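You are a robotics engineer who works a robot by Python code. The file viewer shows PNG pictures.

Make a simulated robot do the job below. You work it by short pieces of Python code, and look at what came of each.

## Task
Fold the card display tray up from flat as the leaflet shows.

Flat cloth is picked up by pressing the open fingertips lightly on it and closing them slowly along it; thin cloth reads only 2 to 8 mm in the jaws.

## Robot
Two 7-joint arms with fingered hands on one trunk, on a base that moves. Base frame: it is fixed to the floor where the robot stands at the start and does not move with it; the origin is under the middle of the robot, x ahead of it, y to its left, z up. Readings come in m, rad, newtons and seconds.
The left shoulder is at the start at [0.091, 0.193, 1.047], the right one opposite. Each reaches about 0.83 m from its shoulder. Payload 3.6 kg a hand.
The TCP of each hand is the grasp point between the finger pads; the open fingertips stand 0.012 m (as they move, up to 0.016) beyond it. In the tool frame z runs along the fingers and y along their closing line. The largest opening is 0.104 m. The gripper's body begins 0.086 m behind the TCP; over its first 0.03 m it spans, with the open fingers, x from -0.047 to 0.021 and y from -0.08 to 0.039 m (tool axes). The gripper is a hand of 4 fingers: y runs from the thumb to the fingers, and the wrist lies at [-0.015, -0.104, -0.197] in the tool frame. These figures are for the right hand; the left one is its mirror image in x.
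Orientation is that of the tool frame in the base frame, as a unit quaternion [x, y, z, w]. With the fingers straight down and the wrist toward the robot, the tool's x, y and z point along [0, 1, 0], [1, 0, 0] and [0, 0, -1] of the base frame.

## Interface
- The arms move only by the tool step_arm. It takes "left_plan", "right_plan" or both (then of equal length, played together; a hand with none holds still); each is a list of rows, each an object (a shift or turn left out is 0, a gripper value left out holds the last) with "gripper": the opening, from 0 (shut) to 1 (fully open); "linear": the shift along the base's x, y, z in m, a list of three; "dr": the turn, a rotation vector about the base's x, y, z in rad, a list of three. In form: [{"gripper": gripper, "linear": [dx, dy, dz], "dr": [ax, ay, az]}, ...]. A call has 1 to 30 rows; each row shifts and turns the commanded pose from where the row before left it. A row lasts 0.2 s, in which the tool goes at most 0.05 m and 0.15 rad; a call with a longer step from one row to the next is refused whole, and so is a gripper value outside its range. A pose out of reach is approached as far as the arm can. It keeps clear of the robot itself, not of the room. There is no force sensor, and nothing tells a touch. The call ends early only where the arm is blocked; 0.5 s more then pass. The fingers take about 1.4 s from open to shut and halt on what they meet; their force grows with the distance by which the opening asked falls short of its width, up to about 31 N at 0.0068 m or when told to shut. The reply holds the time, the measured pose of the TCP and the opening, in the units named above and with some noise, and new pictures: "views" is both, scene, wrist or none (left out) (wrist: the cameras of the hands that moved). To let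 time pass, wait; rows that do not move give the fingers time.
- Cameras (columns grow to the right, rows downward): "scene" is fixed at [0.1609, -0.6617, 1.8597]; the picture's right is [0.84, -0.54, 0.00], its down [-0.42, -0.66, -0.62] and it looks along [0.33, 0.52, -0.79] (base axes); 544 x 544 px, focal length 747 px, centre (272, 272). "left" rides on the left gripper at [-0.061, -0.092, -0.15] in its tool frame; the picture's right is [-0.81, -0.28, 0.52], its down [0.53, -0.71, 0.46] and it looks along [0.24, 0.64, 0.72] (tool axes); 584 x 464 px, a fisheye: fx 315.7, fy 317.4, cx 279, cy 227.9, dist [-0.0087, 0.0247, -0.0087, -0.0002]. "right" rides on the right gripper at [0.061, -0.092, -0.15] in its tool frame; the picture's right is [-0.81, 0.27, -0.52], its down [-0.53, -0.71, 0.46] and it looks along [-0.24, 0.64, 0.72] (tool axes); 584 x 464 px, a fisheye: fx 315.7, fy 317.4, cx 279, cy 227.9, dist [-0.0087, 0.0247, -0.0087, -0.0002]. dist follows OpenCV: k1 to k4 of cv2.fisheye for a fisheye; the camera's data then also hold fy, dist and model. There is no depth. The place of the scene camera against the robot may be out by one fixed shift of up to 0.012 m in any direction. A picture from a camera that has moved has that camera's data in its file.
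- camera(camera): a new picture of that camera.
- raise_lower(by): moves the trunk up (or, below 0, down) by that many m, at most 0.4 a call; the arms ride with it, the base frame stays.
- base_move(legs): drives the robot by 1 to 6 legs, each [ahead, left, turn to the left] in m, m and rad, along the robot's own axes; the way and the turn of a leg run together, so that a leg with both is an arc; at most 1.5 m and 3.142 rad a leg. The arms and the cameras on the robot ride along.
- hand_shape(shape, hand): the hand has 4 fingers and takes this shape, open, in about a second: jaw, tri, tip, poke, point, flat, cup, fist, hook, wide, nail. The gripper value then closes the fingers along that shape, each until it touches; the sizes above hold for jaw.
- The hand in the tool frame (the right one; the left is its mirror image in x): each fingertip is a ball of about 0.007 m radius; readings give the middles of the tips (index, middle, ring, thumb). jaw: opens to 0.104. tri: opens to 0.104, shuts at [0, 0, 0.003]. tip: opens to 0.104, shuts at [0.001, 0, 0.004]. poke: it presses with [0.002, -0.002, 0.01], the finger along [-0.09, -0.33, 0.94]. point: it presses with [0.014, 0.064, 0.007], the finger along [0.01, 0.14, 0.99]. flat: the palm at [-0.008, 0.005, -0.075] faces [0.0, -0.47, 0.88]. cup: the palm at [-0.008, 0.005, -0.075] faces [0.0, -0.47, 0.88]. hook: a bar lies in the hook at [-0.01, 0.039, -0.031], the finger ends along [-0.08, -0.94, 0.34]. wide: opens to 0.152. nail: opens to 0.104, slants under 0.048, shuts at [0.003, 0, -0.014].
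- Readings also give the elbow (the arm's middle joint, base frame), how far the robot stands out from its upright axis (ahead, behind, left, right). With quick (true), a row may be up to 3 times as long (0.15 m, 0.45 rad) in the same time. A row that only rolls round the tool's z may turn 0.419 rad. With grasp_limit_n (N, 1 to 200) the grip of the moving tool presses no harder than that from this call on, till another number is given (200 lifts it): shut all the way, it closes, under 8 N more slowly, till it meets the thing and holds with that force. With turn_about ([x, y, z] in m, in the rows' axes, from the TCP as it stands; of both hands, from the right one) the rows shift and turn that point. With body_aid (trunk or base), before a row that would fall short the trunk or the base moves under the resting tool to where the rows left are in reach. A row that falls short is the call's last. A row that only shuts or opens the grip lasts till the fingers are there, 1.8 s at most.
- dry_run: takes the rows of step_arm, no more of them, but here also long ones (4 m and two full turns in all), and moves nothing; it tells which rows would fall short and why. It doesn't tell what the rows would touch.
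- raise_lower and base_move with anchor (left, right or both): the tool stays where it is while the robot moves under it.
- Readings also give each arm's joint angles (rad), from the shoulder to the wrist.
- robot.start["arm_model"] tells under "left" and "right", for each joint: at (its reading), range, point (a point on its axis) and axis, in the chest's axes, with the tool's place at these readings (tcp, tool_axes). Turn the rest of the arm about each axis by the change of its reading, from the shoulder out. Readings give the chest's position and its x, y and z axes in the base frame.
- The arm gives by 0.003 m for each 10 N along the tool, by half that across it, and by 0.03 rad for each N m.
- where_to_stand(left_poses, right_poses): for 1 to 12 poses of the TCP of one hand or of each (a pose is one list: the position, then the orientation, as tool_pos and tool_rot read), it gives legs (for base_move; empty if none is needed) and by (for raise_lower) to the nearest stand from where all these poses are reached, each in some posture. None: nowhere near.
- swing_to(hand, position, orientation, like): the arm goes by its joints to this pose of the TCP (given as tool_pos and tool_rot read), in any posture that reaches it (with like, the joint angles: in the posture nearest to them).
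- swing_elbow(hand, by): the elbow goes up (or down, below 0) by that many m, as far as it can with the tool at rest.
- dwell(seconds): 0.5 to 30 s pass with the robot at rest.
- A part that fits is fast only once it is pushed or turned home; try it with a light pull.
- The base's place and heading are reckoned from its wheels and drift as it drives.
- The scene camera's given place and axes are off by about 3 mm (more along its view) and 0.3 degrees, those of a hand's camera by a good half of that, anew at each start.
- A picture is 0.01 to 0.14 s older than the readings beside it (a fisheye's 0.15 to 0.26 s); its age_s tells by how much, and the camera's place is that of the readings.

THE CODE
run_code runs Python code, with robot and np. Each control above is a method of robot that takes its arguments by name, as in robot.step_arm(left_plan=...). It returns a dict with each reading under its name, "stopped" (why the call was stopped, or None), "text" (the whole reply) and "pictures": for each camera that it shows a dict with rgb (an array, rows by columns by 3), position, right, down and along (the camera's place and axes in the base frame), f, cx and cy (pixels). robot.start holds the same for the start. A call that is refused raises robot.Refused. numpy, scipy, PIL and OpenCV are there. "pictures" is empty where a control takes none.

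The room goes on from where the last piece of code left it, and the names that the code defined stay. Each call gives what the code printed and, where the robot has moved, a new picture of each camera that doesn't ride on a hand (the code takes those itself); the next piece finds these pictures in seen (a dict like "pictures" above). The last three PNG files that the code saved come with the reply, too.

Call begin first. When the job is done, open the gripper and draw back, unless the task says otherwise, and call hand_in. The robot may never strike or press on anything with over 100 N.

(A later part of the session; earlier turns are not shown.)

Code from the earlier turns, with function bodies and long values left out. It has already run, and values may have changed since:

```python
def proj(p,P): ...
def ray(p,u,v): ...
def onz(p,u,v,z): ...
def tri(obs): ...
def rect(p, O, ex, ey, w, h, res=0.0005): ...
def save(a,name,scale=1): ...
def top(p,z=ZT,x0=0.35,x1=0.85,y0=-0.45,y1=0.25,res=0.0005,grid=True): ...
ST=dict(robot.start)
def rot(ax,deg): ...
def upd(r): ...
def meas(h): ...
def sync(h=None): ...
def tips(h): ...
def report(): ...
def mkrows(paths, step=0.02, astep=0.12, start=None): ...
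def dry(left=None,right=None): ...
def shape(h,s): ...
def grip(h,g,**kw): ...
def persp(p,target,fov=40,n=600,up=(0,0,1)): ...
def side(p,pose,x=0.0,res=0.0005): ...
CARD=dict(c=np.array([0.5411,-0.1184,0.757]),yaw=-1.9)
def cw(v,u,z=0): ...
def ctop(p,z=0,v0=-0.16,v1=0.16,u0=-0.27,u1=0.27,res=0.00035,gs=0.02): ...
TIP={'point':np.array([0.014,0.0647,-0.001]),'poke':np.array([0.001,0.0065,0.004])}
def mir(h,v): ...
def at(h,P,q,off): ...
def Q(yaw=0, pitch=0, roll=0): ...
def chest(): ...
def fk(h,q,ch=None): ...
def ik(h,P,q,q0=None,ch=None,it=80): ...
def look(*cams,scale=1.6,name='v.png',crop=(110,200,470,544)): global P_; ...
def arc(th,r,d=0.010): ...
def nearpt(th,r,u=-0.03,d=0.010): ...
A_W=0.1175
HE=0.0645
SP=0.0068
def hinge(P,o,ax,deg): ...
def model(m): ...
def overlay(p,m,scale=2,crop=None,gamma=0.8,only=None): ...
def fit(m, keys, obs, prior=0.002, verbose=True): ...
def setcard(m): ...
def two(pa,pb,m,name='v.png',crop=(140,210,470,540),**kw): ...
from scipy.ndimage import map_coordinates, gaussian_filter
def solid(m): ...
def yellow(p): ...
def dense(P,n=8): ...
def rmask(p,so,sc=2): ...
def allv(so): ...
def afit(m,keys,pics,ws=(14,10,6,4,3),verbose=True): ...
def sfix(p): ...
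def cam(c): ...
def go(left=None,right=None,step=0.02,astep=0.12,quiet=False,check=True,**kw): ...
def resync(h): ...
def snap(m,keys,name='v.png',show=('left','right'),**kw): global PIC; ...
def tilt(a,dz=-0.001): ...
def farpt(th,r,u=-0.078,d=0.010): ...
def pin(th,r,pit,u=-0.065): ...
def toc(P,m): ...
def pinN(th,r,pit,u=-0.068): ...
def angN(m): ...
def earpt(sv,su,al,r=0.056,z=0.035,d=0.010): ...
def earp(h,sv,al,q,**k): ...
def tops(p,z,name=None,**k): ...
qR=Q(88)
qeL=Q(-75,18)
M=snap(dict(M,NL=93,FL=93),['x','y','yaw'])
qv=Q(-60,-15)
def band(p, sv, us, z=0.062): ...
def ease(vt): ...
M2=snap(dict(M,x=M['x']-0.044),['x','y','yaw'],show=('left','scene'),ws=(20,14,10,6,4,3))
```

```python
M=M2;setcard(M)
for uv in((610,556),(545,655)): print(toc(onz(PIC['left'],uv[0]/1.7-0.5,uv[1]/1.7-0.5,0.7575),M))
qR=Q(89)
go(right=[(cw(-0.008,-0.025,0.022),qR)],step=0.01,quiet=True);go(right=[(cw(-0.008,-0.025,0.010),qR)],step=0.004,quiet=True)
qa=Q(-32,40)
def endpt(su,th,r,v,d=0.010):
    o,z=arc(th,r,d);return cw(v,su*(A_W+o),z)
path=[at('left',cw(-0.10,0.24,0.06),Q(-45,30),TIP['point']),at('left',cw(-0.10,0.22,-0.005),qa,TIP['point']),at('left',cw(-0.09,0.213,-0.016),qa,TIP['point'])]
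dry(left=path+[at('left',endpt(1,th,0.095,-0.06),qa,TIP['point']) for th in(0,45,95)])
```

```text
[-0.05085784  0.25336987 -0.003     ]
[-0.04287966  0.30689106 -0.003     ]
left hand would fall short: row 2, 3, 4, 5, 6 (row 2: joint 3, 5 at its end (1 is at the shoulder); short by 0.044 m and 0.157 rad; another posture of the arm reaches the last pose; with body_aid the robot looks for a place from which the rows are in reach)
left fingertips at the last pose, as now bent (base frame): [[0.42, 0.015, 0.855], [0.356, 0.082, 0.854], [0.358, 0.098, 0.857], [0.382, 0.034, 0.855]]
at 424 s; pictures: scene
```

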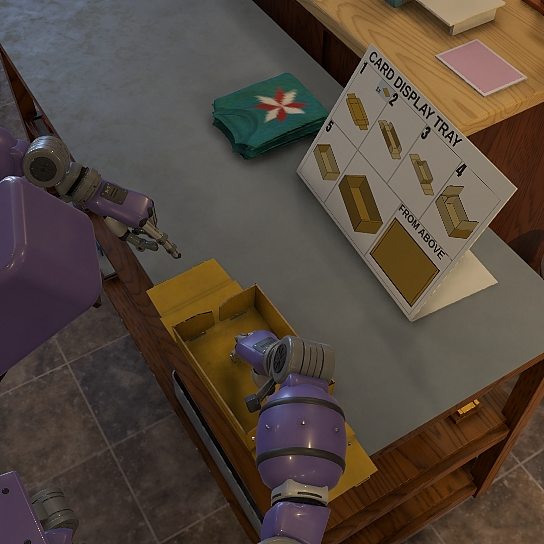

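```python
for yw,pt in((-20,38),(-25,40),(-15,35)):
    qa=Q(yw,pt)
    path=[at('left',cw(-0.05,0.23,0.09),Q(-10,10),TIP['point']),at('left',cw(-0.095,0.23,0.04),Q(-12,22),TIP['point']),at('left',cw(-0.10,0.22,-0.005),Q(-15,pt),TIP['point']),at('left',cw(-0.09,0.213,-0.016),qa,TIP['point'])]
    print(yw,pt);dry(left=path+[at('left',endpt(1,th,0.095,-0.06),qa,TIP['point']) for th in(0,45,95)])
```

```text
-20 38
left hand would fall short: row 1, 2, 3, 4, 7 (row 1: joint 4 at its end (1 is at the shoulder); short by 0.011 m and 0.087 rad; the last pose is in reach with the trunk moved by 0.05 m; with body_aid the robot looks for a place from which the rows are in reach)
left fingertips at the last pose, as now bent (base frame): [[0.419, 0.015, 0.855], [0.343, 0.067, 0.857], [0.342, 0.083, 0.86], [0.379, 0.026, 0.857]]
-25 40
left hand would fall short: row 1, 2, 3, 4, 7 (row 1: joint 4 at its end (1 is at the shoulder); short by 0.011 m and 0.087 rad; the last pose is in reach with the trunk moved by 0.05 m; with body_aid the robot looks for a place from which the rows are in reach)
left fingertips at the last pose, as now bent (base frame): [[0.42, 0.015, 0.855], [0.348, 0.073, 0.854], [0.348, 0.09, 0.857], [0.38, 0.029, 0.855]]
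-15 35
left hand would fall short: row 1, 2, 3, 4, 6, 7 (row 1: joint 4 at its end (1 is at the shoulder); short by 0.011 m and 0.087 rad; the last pose is in reach with the trunk moved by 0.1 m; with body_aid the robot looks for a place from which the rows are in reach)
left fingertips at the last pose, as now bent (base frame): [[0.419, 0.014, 0.855], [0.339, 0.06, 0.862], [0.337, 0.076, 0.865], [0.378, 0.022, 0.859]]
at 426 s; pictures: scene
```

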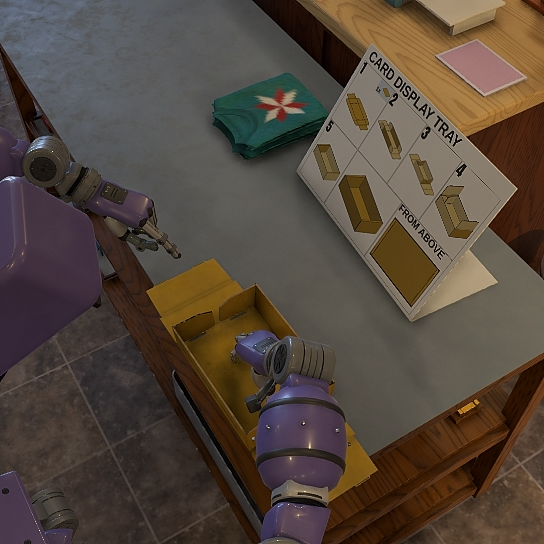

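```python
go(right=[(cw(-0.008,-0.025,0.028),qR)],step=0.008,quiet=True)
r=upd(robot.base_move(legs=[[-0.075,0,0]],anchor='both'));print(r['stopped'],ST['robot x, y, heading'])
resync('right');resync('left')
M=snap(M,['x','y','yaw'],show=('left','right'));setcard(M)
qa=Q(-25,40)
path=[at('left',cw(-0.05,0.23,0.09),Q(-12,10),TIP['point']),at('left',cw(-0.095,0.23,0.04),Q(-15,22),TIP['point']),at('left',cw(-0.10,0.22,-0.005),Q(-18,40),TIP['point']),at('left',cw(-0.09,0.213,-0.016),qa,TIP['point'])]
dry(left=path+[at('left',endpt(1,th,0.095,-0.06),qa,TIP['point']) for th in(0,45,98)])
```

```text
None [-0.1299, -0.1097, -0.001]
{'x': 0.4802, 'y': -0.1021, 'yaw': 0.8} n 417 med 0.76
every row is in reach
left fingertips at the last pose, as now bent (base frame): [[0.418, 0.012, 0.854], [0.346, 0.07, 0.854], [0.347, 0.086, 0.856], [0.379, 0.026, 0.855]]
at 434 s; pictures: scene, v.png
```

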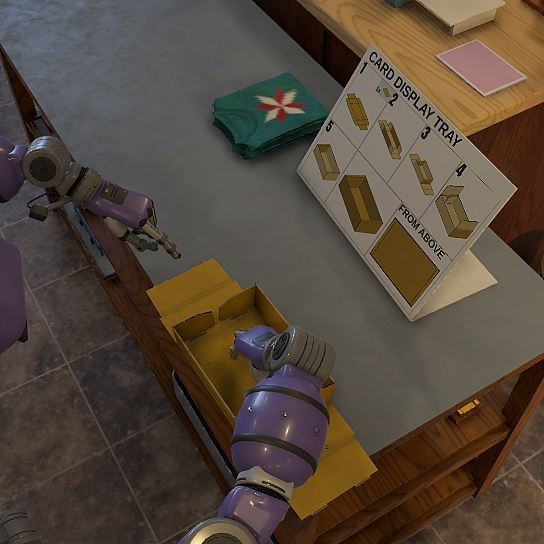

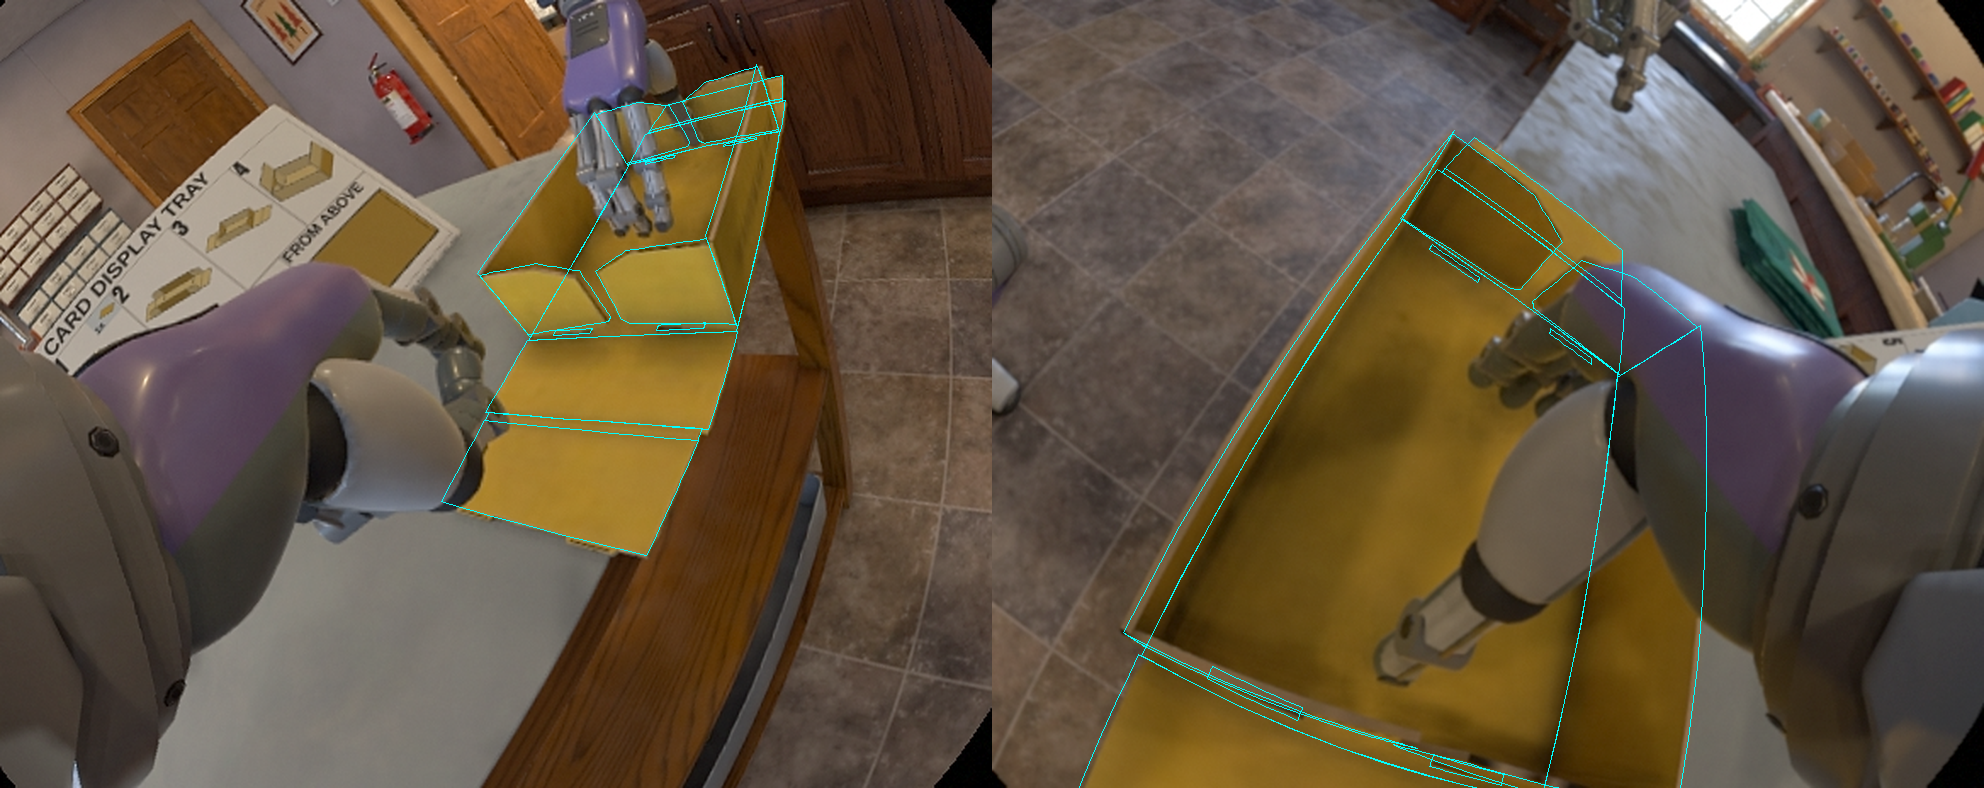

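```python
qR=Q(89)
go(right=[(cw(-0.008,-0.022,0.020),qR)],step=0.01,quiet=True);go(right=[(cw(-0.008,-0.022,0.0095),qR)],step=0.004,quiet=True)
go(left=path,step=0.018,quiet=True)
go(left=[at('left',cw(-0.0655,0.213,-0.016),qa,TIP['point'])],step=0.005);print(toc(tips('left')[0],M))
go(left=[at('left',endpt(1,th,0.095,v),qa,TIP['point']) for th,v in((5,-0.0655),(14,-0.0655),(22,-0.061),(32,-0.057),(42,-0.055),(50,-0.055))],step=0.007)
M2=snap(dict(M,L=46,Ls=3,Li=3),['x','y','yaw','L'],show=('left','scene'))
```

```text
left pos [0.3734 0.1425 0.7024] err mm [ 0.3 -0.5 -1.2] rot err deg [-0.1 -0.   0.2] w 0.0 point q [ 1.12  1.35 -1.32  1.97 -1.37 -0.51  2.5 ]
right pos [ 0.4716 -0.1242  0.7729] err mm [-0.9  0.   3.4] rot err deg [ 0.9 -0.3 -0. ] w 0.097 jaw q [ 1.87  0.4  -1.25  1.16  1.75 -1.2  -0.95]
[-0.06540262  0.21356922 -0.01899268]
left pos [0.3819 0.1149 0.7869] err mm [-2.1 -1.5  1. ] rot err deg [-0.2 -0.1  0.3] w 0.096 point q [ 1.25  1.44 -1.24  2.2  -0.83 -0.44  2.06]
right pos [ 0.472  -0.1238  0.7728] err mm [-0.5  0.4  3.3] rot err deg [ 1.  -0.3 -0.1] w 0.0969 jaw q [ 1.87  0.4  -1.25  1.16  1.75 -1.2  -0.95]
{'x': 0.4821, 'y': -0.1019, 'yaw': 0.5, 'L': 47.2} n 469 med 0.57
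at 449 s; pictures: scene, v.png
```

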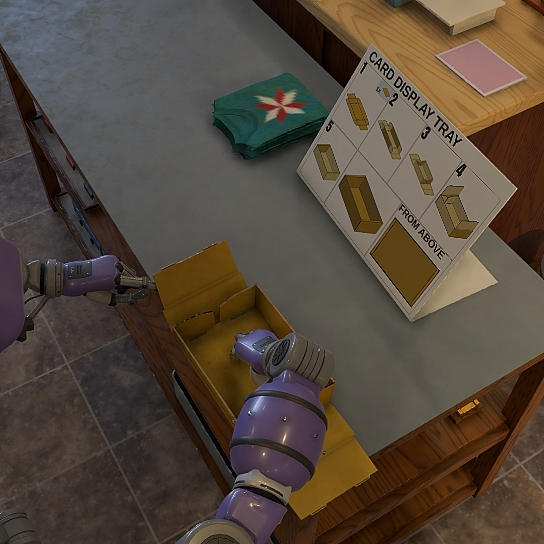

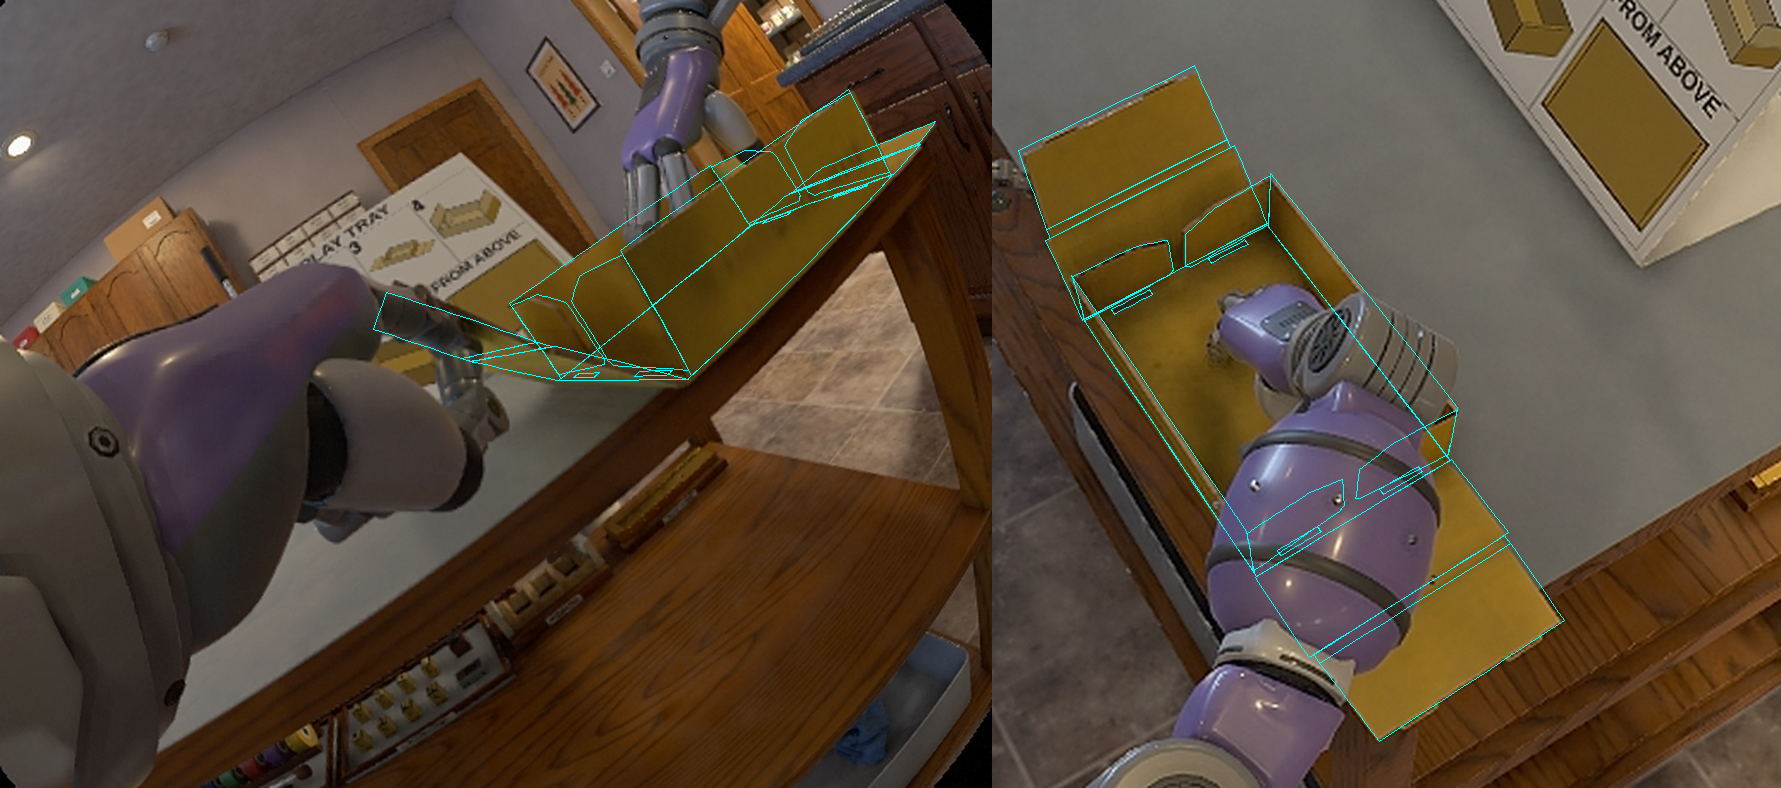

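```python
go(left=[at('left',endpt(1,th,0.095,-0.053),qa,TIP['point']) for th in(60,70,80,90,97)],step=0.007)
M2=snap(dict(M2,L=88,Ls=8,Li=8),['x','y','yaw','L','Ls','Li'],'a.png',show=('left','right'))
go(left=[at('left',endpt(1,th,0.095,-0.055),qa,TIP['point']) for th in(85,70,55,40)],step=0.01,quiet=True)
M2=snap(dict(M2,L=60,Ls=3,Li=3),['x','y','yaw','L','Ls'],show=('left','scene'))
```

```text
left pos [0.3876 0.046  0.8157] err mm [ 0.6 -0.1  0.6] rot err deg [-0.2 -0.1  0.5] w 0.0961 point q [ 1.38  1.28 -1.28  2.33 -0.4  -0.64  1.61]
right pos [ 0.4718 -0.1239  0.7729] err mm [-0.7  0.3  3.4] rot err deg [ 0.9 -0.2 -0. ] w 0.097 jaw q [ 1.87  0.4  -1.25  1.16  1.75 -1.2  -0.95]
{'x': 0.4825, 'y': -0.101, 'yaw': 0.4, 'L': 87.1, 'Ls': 14.5, 'Li': 15.5} n 433 med 0.48
{'x': 0.4824, 'y': -0.1019, 'yaw': 0.3, 'L': 54.2, 'Ls': 19.0} n 519 med 0.87
at 460 s; pictures: scene, a.png, v.png
```

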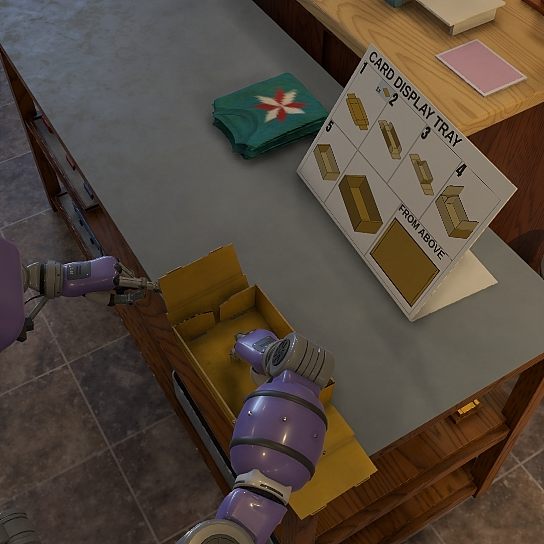

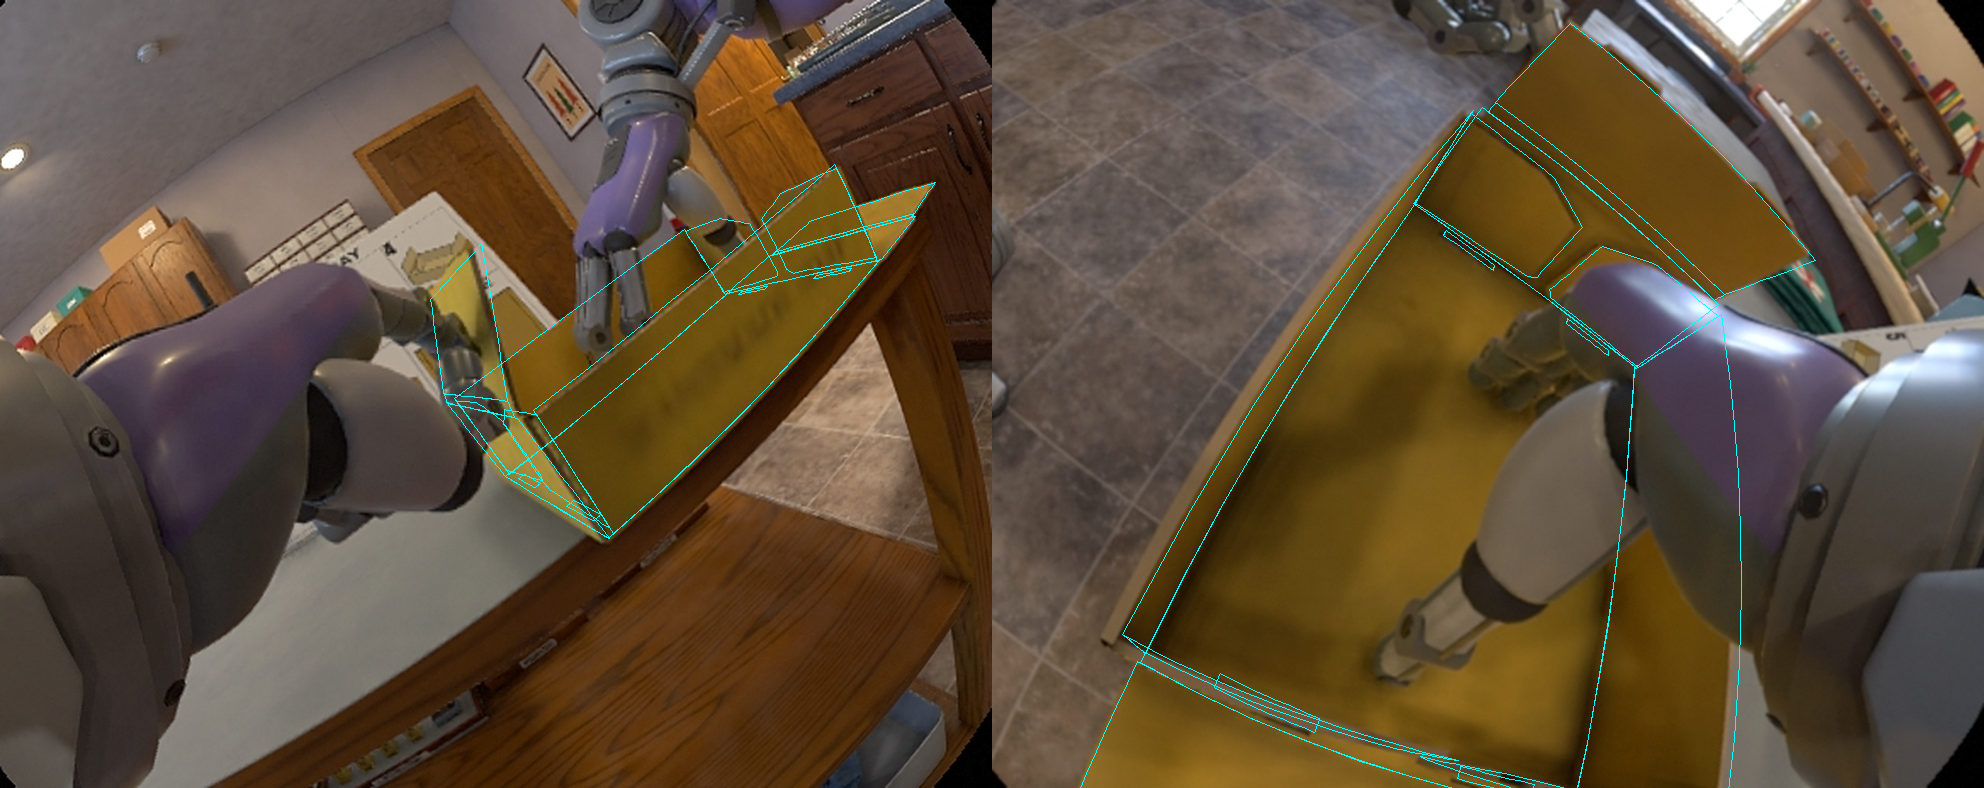

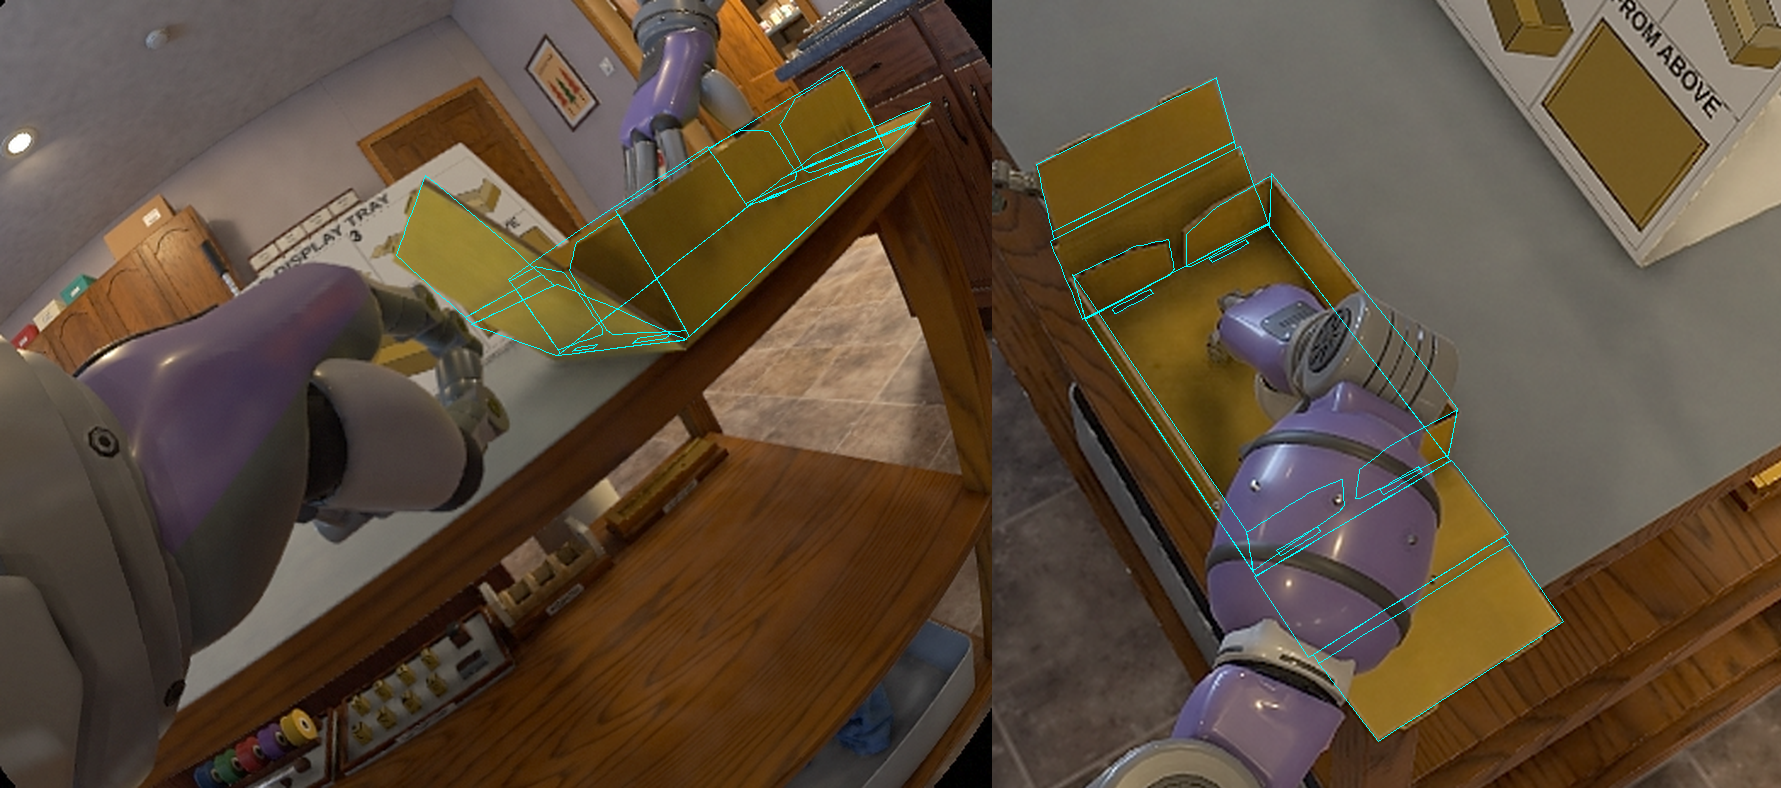

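```python
M=dict(M2,L=57,Ls=6,Li=6);setcard(M)
go(left=[at('left',cw(-0.11,0.24,0.06),qa,TIP['point']),at('left',cw(-0.10,0.26,0.12),Q(-15,20),TIP['point']),at('left',cw(-0.07,0.25,0.17),Q(-15,5),TIP['point'])],step=0.02,quiet=True)
shape('left','jaw');grip('left',1.0,grasp_limit_n=200)
go(right=[(cw(-0.008,-0.022,0.03),qR)],step=0.008,quiet=True)
go(right=[(cw(-0.008,-0.025,0.10),qR),(cw(-0.06,-0.22,0.12),Q(45,5))],step=0.02,quiet=True)
shape('right','point')
ql=Q(-89)
go(left=[(cw(-0.06,0.15,0.18),Q(-50,0)),(cw(-0.008,0.022,0.17),ql),(cw(-0.008,0.022,0.025),ql)],step=0.02,quiet=True)
go(left=[(cw(-0.008,0.022,0.0095),ql)],step=0.004)
qa=Q(25,40)
path=[at('right',cw(-0.05,-0.25,0.09),Q(12,10),TIP['point']),at('right',cw(-0.095,-0.25,0.04),Q(15,22),TIP['point']),at('right',cw(-0.10,-0.245,-0.005),Q(18,40),TIP['point']),at('right',cw(-0.09,-0.24,-0.02),qa,TIP['point'])]
dry(right=path+[at('right',endpt(-1,th,0.1,-0.06),qa,TIP['point']) for th in(0,45,98)])
M=snap(M,['x','y','yaw']);setcard(M)
```

```text
left jaw [[-0.0051, 0.0542, 0.0041], [0.0107, 0.0498, 0.004], [0.0281, 0.0518, 0.0023], [-0.0013, -0.0563, 0.0034]] 0.0935
left w 0.0977 [[-0.0051, 0.0542, 0.0041], [0.0113, 0.0589, 0.0038], [0.0277, 0.0609, -0.0003], [-0.0002, -0.0594, 0.0009]]
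right point [[0.0145, 0.061, 0.0012], [-0.0094, -0.0075, -0.0524], [-0.0248, -0.0108, -0.0585], [0.0196, 0.0338, -0.0265]] 0.0002
left pos [ 0.4767 -0.082   0.7726] err mm [ 2.4 -2.1  3.1] rot err deg [-1.1 -0.5 -0. ] w 0.097 jaw q [ 1.68  0.3  -0.81  1.16  1.4  -1.44 -0.95]
right pos [ 0.4226 -0.3208  0.8805] err mm [-1.   1.4  0.5] rot err deg [-0.2  0.   0.1] w 0.0002 point q [ 1.93  1.16 -1.18  1.87  1.6  -1.02 -0.12]
every row is in reach
right fingertips at the last pose, as now bent (base frame): [[0.422, -0.217, 0.855], [0.351, -0.276, 0.859], [0.352, -0.292, 0.861], [0.383, -0.23, 0.86]]
{'x': 0.4817, 'y': -0.1024, 'yaw': 0.2} n 419 med 0.63
at 482 s; pictures: scene, v.png
```

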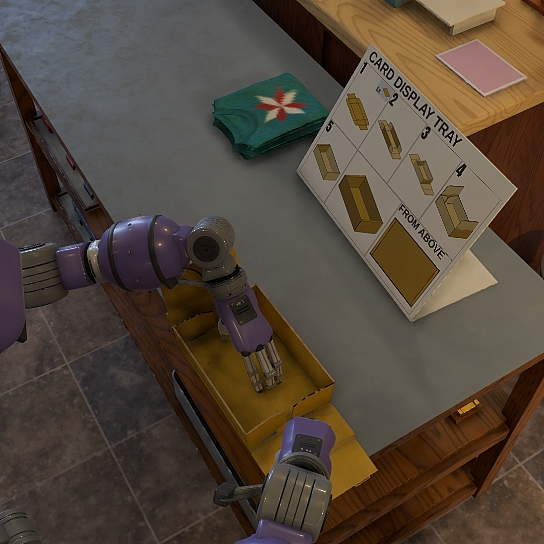

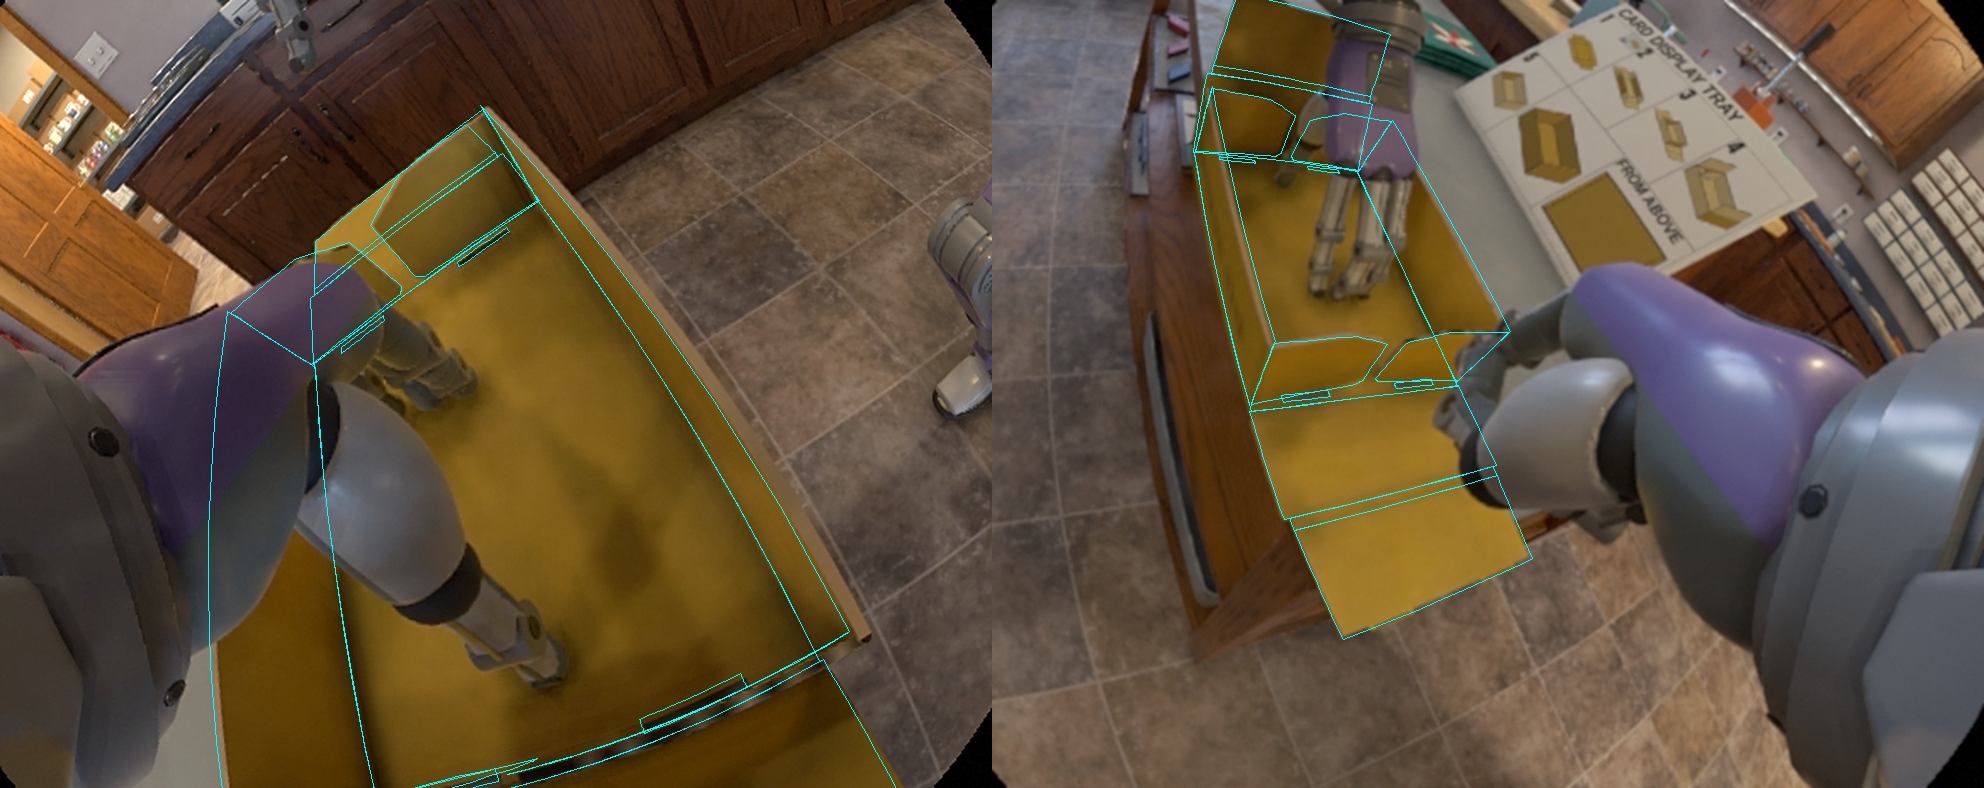

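```python
print(toc(onz(PIC['right'],(1525-992)/1.7-0.5,518/1.7-0.5,0.7575),M))
go(right=path,step=0.018,quiet=True)
go(right=[at('right',cw(-0.062,-0.239,-0.019),qa,TIP['point'])],step=0.006);print(toc(tips('right')[0],M))
go(right=[at('right',endpt(-1,th,r,v),qa,TIP['point']) for th,r,v in((3,0.121,-0.062),(11,0.119,-0.061),(20,0.113,-0.058),(30,0.107,-0.056),(40,0.10,-0.055),(50,0.097,-0.055))],step=0.007)
M2=snap(dict(M,R=46,Rs=5,Ri=5),['x','y','yaw','R'],'a.png',show=('right','scene'))
```

```text
[ 0.0847134  -0.22257451 -0.003     ]
left pos [ 0.4766 -0.082   0.7736] err mm [ 2.3 -2.1  4.1] rot err deg [-1.3 -0.5  0.1] w 0.0954 jaw q [ 1.67  0.3  -0.81  1.16  1.4  -1.44 -0.95]
right pos [ 0.3817 -0.3751  0.6997] err mm [-0.9  0.3 -0.9] rot err deg [-0.  -0.2  0.2] w 0.0002 point q [ 1.41  1.36 -1.63  1.9  -1.51 -0.54  2.7 ]
[-0.06455472 -0.24003066 -0.02512695]
left pos [ 0.4766 -0.082   0.7734] err mm [ 2.3 -2.1  3.9] rot err deg [-1.1 -0.5 -0. ] w 0.098 jaw q [ 1.67  0.3  -0.81  1.16  1.4  -1.44 -0.95]
right pos [ 0.3891 -0.3218  0.7867] err mm [-0.3  2.1 -0.7] rot err deg [-0.1 -0.1 -0. ] w 0.0002 point q [ 1.54  1.42 -1.54  2.19 -0.84 -0.45  2.09]
{'x': 0.4829, 'y': -0.1039, 'yaw': -0.1, 'R': 47.3} n 425 med 0.82
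at 495 s; pictures: scene, a.png
```

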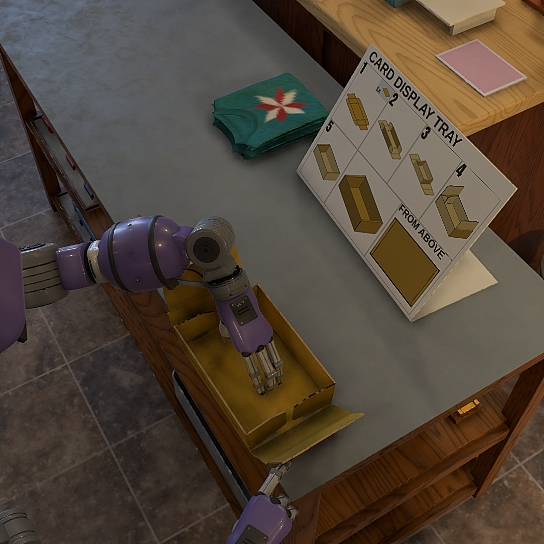

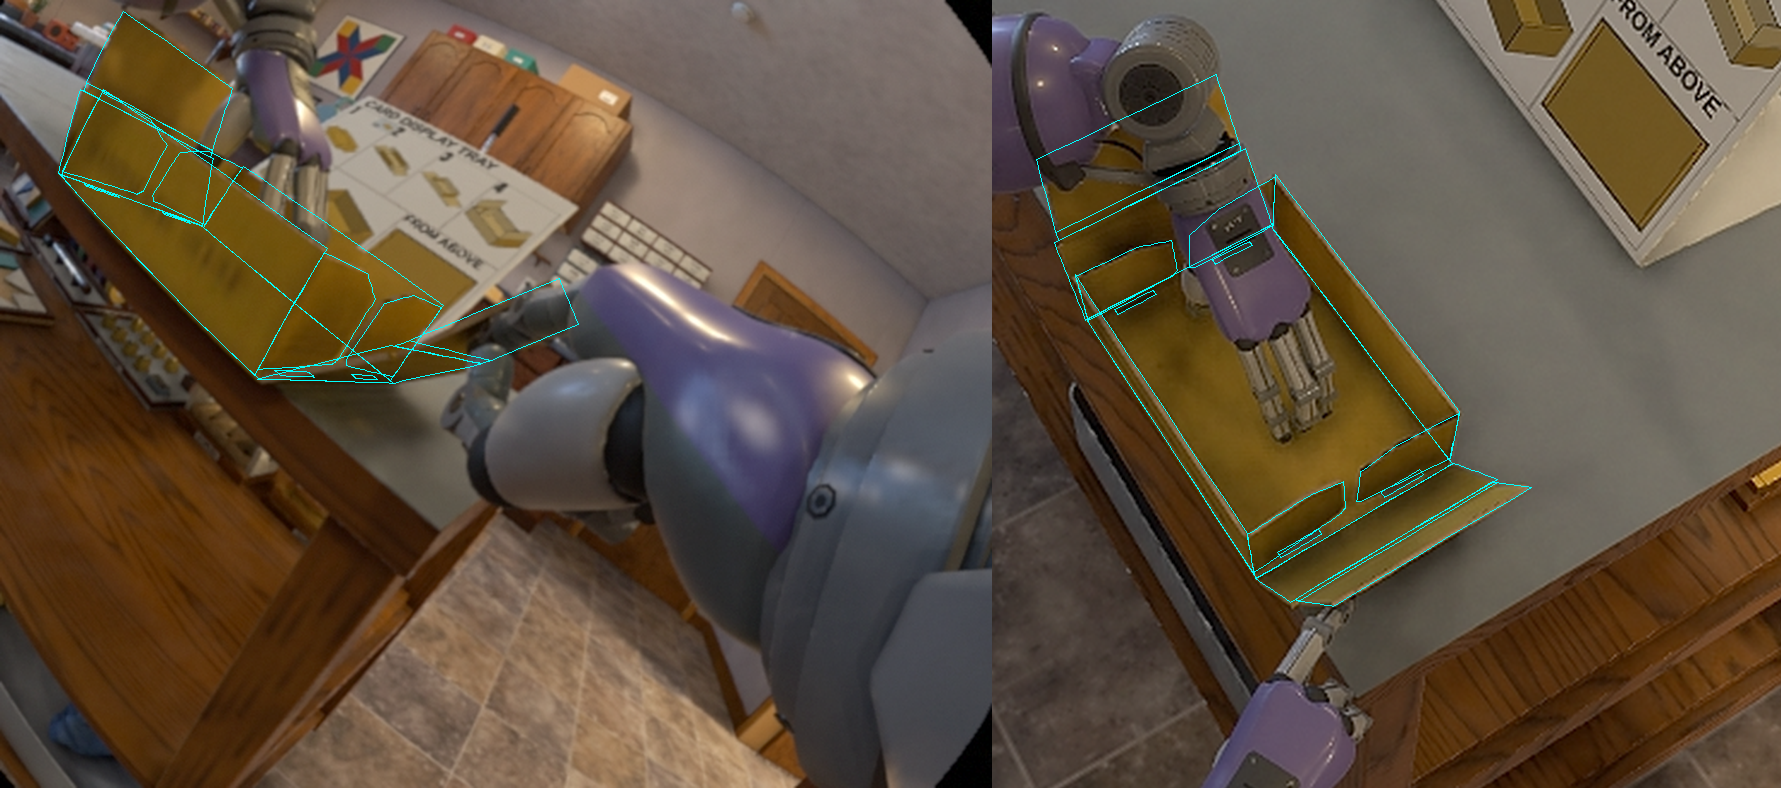

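```python
go(right=[at('right',endpt(-1,th,0.095,-0.053),qa,TIP['point']) for th in(60,70,80,90,98)],step=0.007)
M2=snap(dict(M2,R=88,Rs=14,Ri=14),['x','y','yaw','R','Rs','Ri'],'a.png',show=('left','right'))
go(right=[at('right',endpt(-1,th,0.095,-0.055),qa,TIP['point']) for th in(85,70,55,40)],step=0.01,quiet=True)
go(right=[at('right',cw(-0.10,-0.25,0.07),qa,TIP['point']),at('right',cw(-0.08,-0.27,0.12),Q(18,20),TIP['point']),at('right',cw(-0.03,-0.27,0.16),Q(25,5),TIP['point'])],step=0.02,quiet=True)
shape('right','jaw');grip('right',0.65,grasp_limit_n=200)
M2=snap(dict(M2,R=57,Rs=6,Ri=6),['x','y','yaw','R','Rs'],show=('left','right'))
```

```text
left pos [ 0.4763 -0.0821  0.7733] err mm [ 2.  -2.2  3.8] rot err deg [-1.1 -0.4 -0. ] w 0.098 jaw q [ 1.67  0.3  -0.81  1.16  1.4  -1.44 -0.95]
right pos [ 0.3919 -0.2502  0.8139] err mm [ 0.8  0.4 -1.1] rot err deg [ 0.2 -0.2 -0.1] w 0.0958 point q [ 1.7   1.26 -1.62  2.32 -0.46 -0.67  1.72]
{'x': 0.4839, 'y': -0.1037, 'yaw': -0.1, 'R': 90.7, 'Rs': 73.9, 'Ri': -59.4} n 387 med 0.68
right jaw [[0.006, 0.0597, 0.0031], [-0.0113, 0.0534, 0.0039], [-0.0271, 0.0496, 0.0022], [0.0013, -0.0568, 0.0035]] 0.0957
right w 0.0665 [[0.006, 0.0397, 0.0042], [-0.0102, 0.0409, 0.0041], [-0.0271, 0.0416, -0.0003], [-0.0004, -0.042, 0.0035]]
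{'x': 0.4839, 'y': -0.1031, 'yaw': 0.0, 'R': 58.9, 'Rs': 5.9} n 543 med 0.89
at 513 s; pictures: scene, a.png, v.png
```

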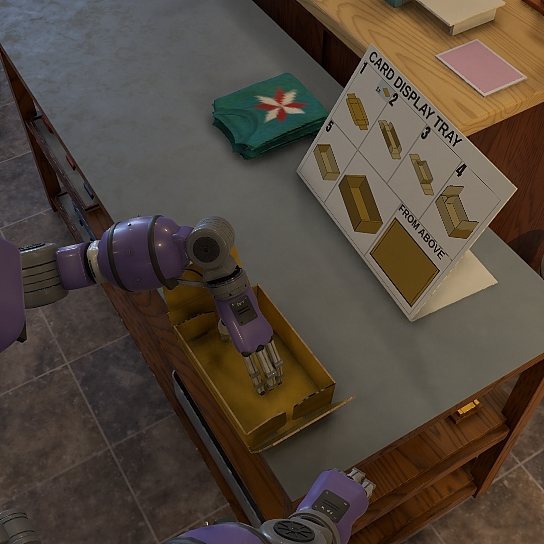

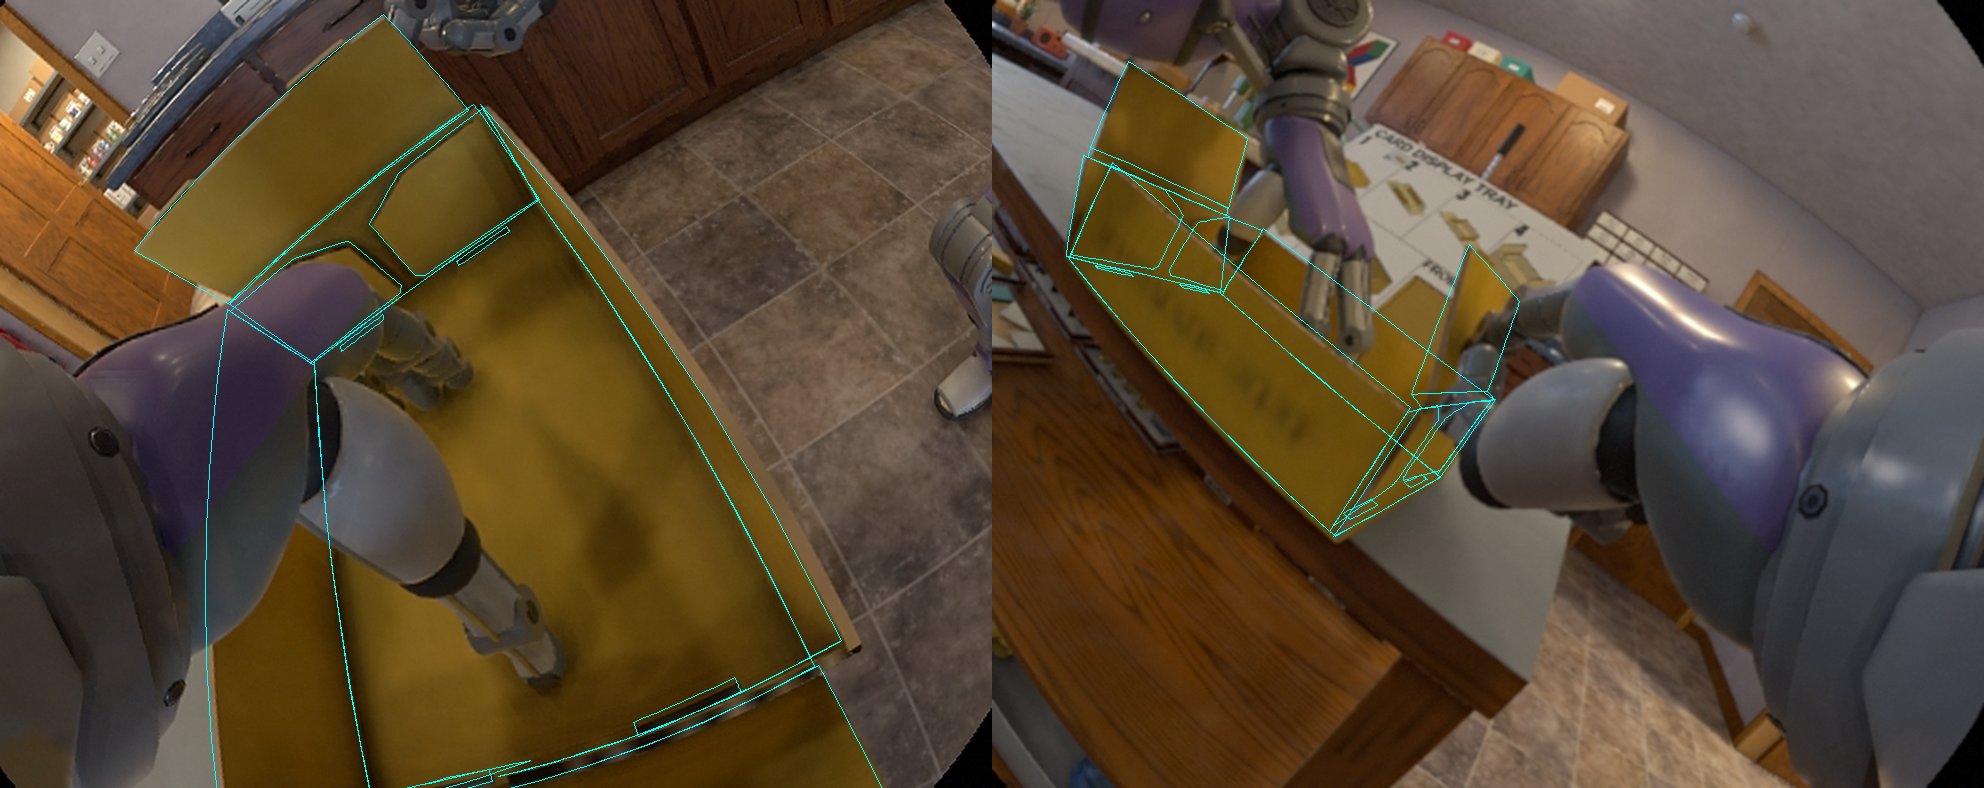

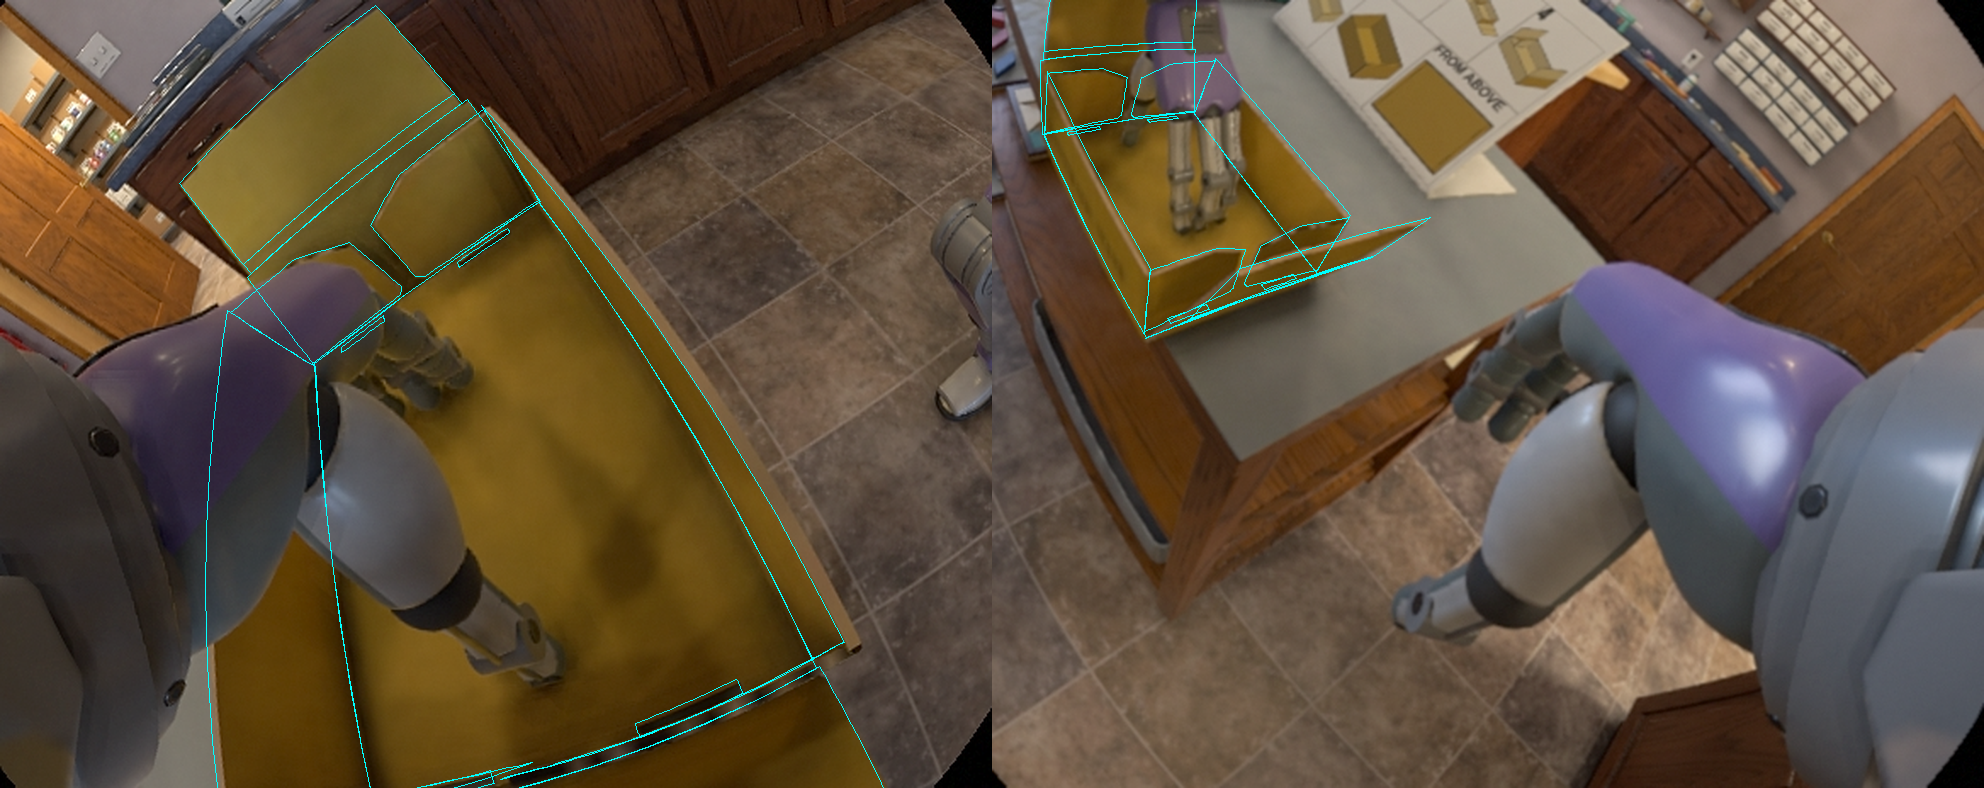

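```python
M=dict(M2,R=58,Rs=6,Ri=6);setcard(M)
go(left=[(cw(-0.008,0.022,0.028),ql)],step=0.008,quiet=True)
r=upd(robot.base_move(legs=[[0.09,0,0]],anchor='both'));print(r['stopped'],ST['robot x, y, heading'])
resync('right');resync('left')
go(left=[(cw(-0.008,0.038,0.028),ql,0.8)],step=0.008,quiet=True)
M=snap(M,['x','y','yaw']);setcard(M)
go(left=[(cw(-0.008,0.038,0.020),ql)],step=0.008,quiet=True);go(left=[(cw(-0.008,0.038,0.009),ql)],step=0.004)
def finger(th,ph,r,d=0.009):
    t=np.radians(th);H=np.array([-HE*np.cos(t),-0.001+HE*np.sin(t)]);a0=t-np.pi/2
    p1=a0+np.radians(min(90,0.62*ph));H=H+SP*np.array([np.sin(p1),np.cos(p1)]);p=a0+np.radians(ph)
    return H+r*np.array([np.sin(p),np.cos(p)])+d*np.array([-np.cos(p),np.sin(p)])
def jawpose(h,F,T,v=-0.005,g=True):
    su=1 if h=='left' else -1;F=np.array(F);T=np.array(T);D=F-T;C=(F+T)/2
    q=Q(-90*su,np.degrees(np.arctan2(D[1],D[0])))
    return at(h,cw(v,su*(A_W-C[0]),C[1]),q,[0,0,0.0035])+((float(np.clip((np.linalg.norm(D)-0.0145)/0.104,0,1)),) if g else ())
def jp(h,F,pit,D=0.072,**k):
    return jawpose(h,F,np.array(F)-D*np.array([np.cos(np.radians(pit)),np.sin(np.radians(pit))]),**k)
def wz(h,m=None):
    c=toc(tips(h),m or M);su=1 if h=='left' else -1
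    return np.round(np.c_[A_W-su*c[:,1],c[:,2]+0.0005]*1000,1).tolist()
h='right'
appr=[(cw(-0.005,-0.25,0.15),Q(80,10),0.553),jp(h,finger(50,12,0.05)+[-0.01,0.03],35),jp(h,finger(50,12,0.05),45)]
st1=[jp(h,finger(th,ph,0.05),45) for th,ph in((58,12),(66,15),(74,19),(82,23),(90,27),(90,37),(90,47),(90,56))]
dry(right=appr+st1+[jp(h,finger(90,90,0.046),27),jp(h,finger(90,135,0.04),-5)])
```

```text
None [-0.0386, -0.1062, 0.005]
{'x': 0.4824, 'y': -0.102, 'yaw': 0.0} n 539 med 1.01
left pos [ 0.4745 -0.0654  0.7738] err mm [ 0.1 -1.4  4.8] rot err deg [-0.6 -0.4  0.1] w 0.0843 jaw q [ 1.48  0.51 -0.78  1.68  1.39 -1.46 -0.7 ]
right pos [ 0.4008 -0.4119  0.9143] err mm [-0.2 -0.7 -0.4] rot err deg [0. 0. 0.] w 0.0664 jaw q [ 0.61  2.52 -0.42  2.27  0.39  0.19  1.71]
every row is in reach
right fingertips at the last pose, as now bent (base frame): [[0.471, -0.174, 0.802], [0.488, -0.173, 0.802], [0.504, -0.172, 0.805], [0.477, -0.256, 0.81]]
at 522 s; pictures: scene, v.png
```

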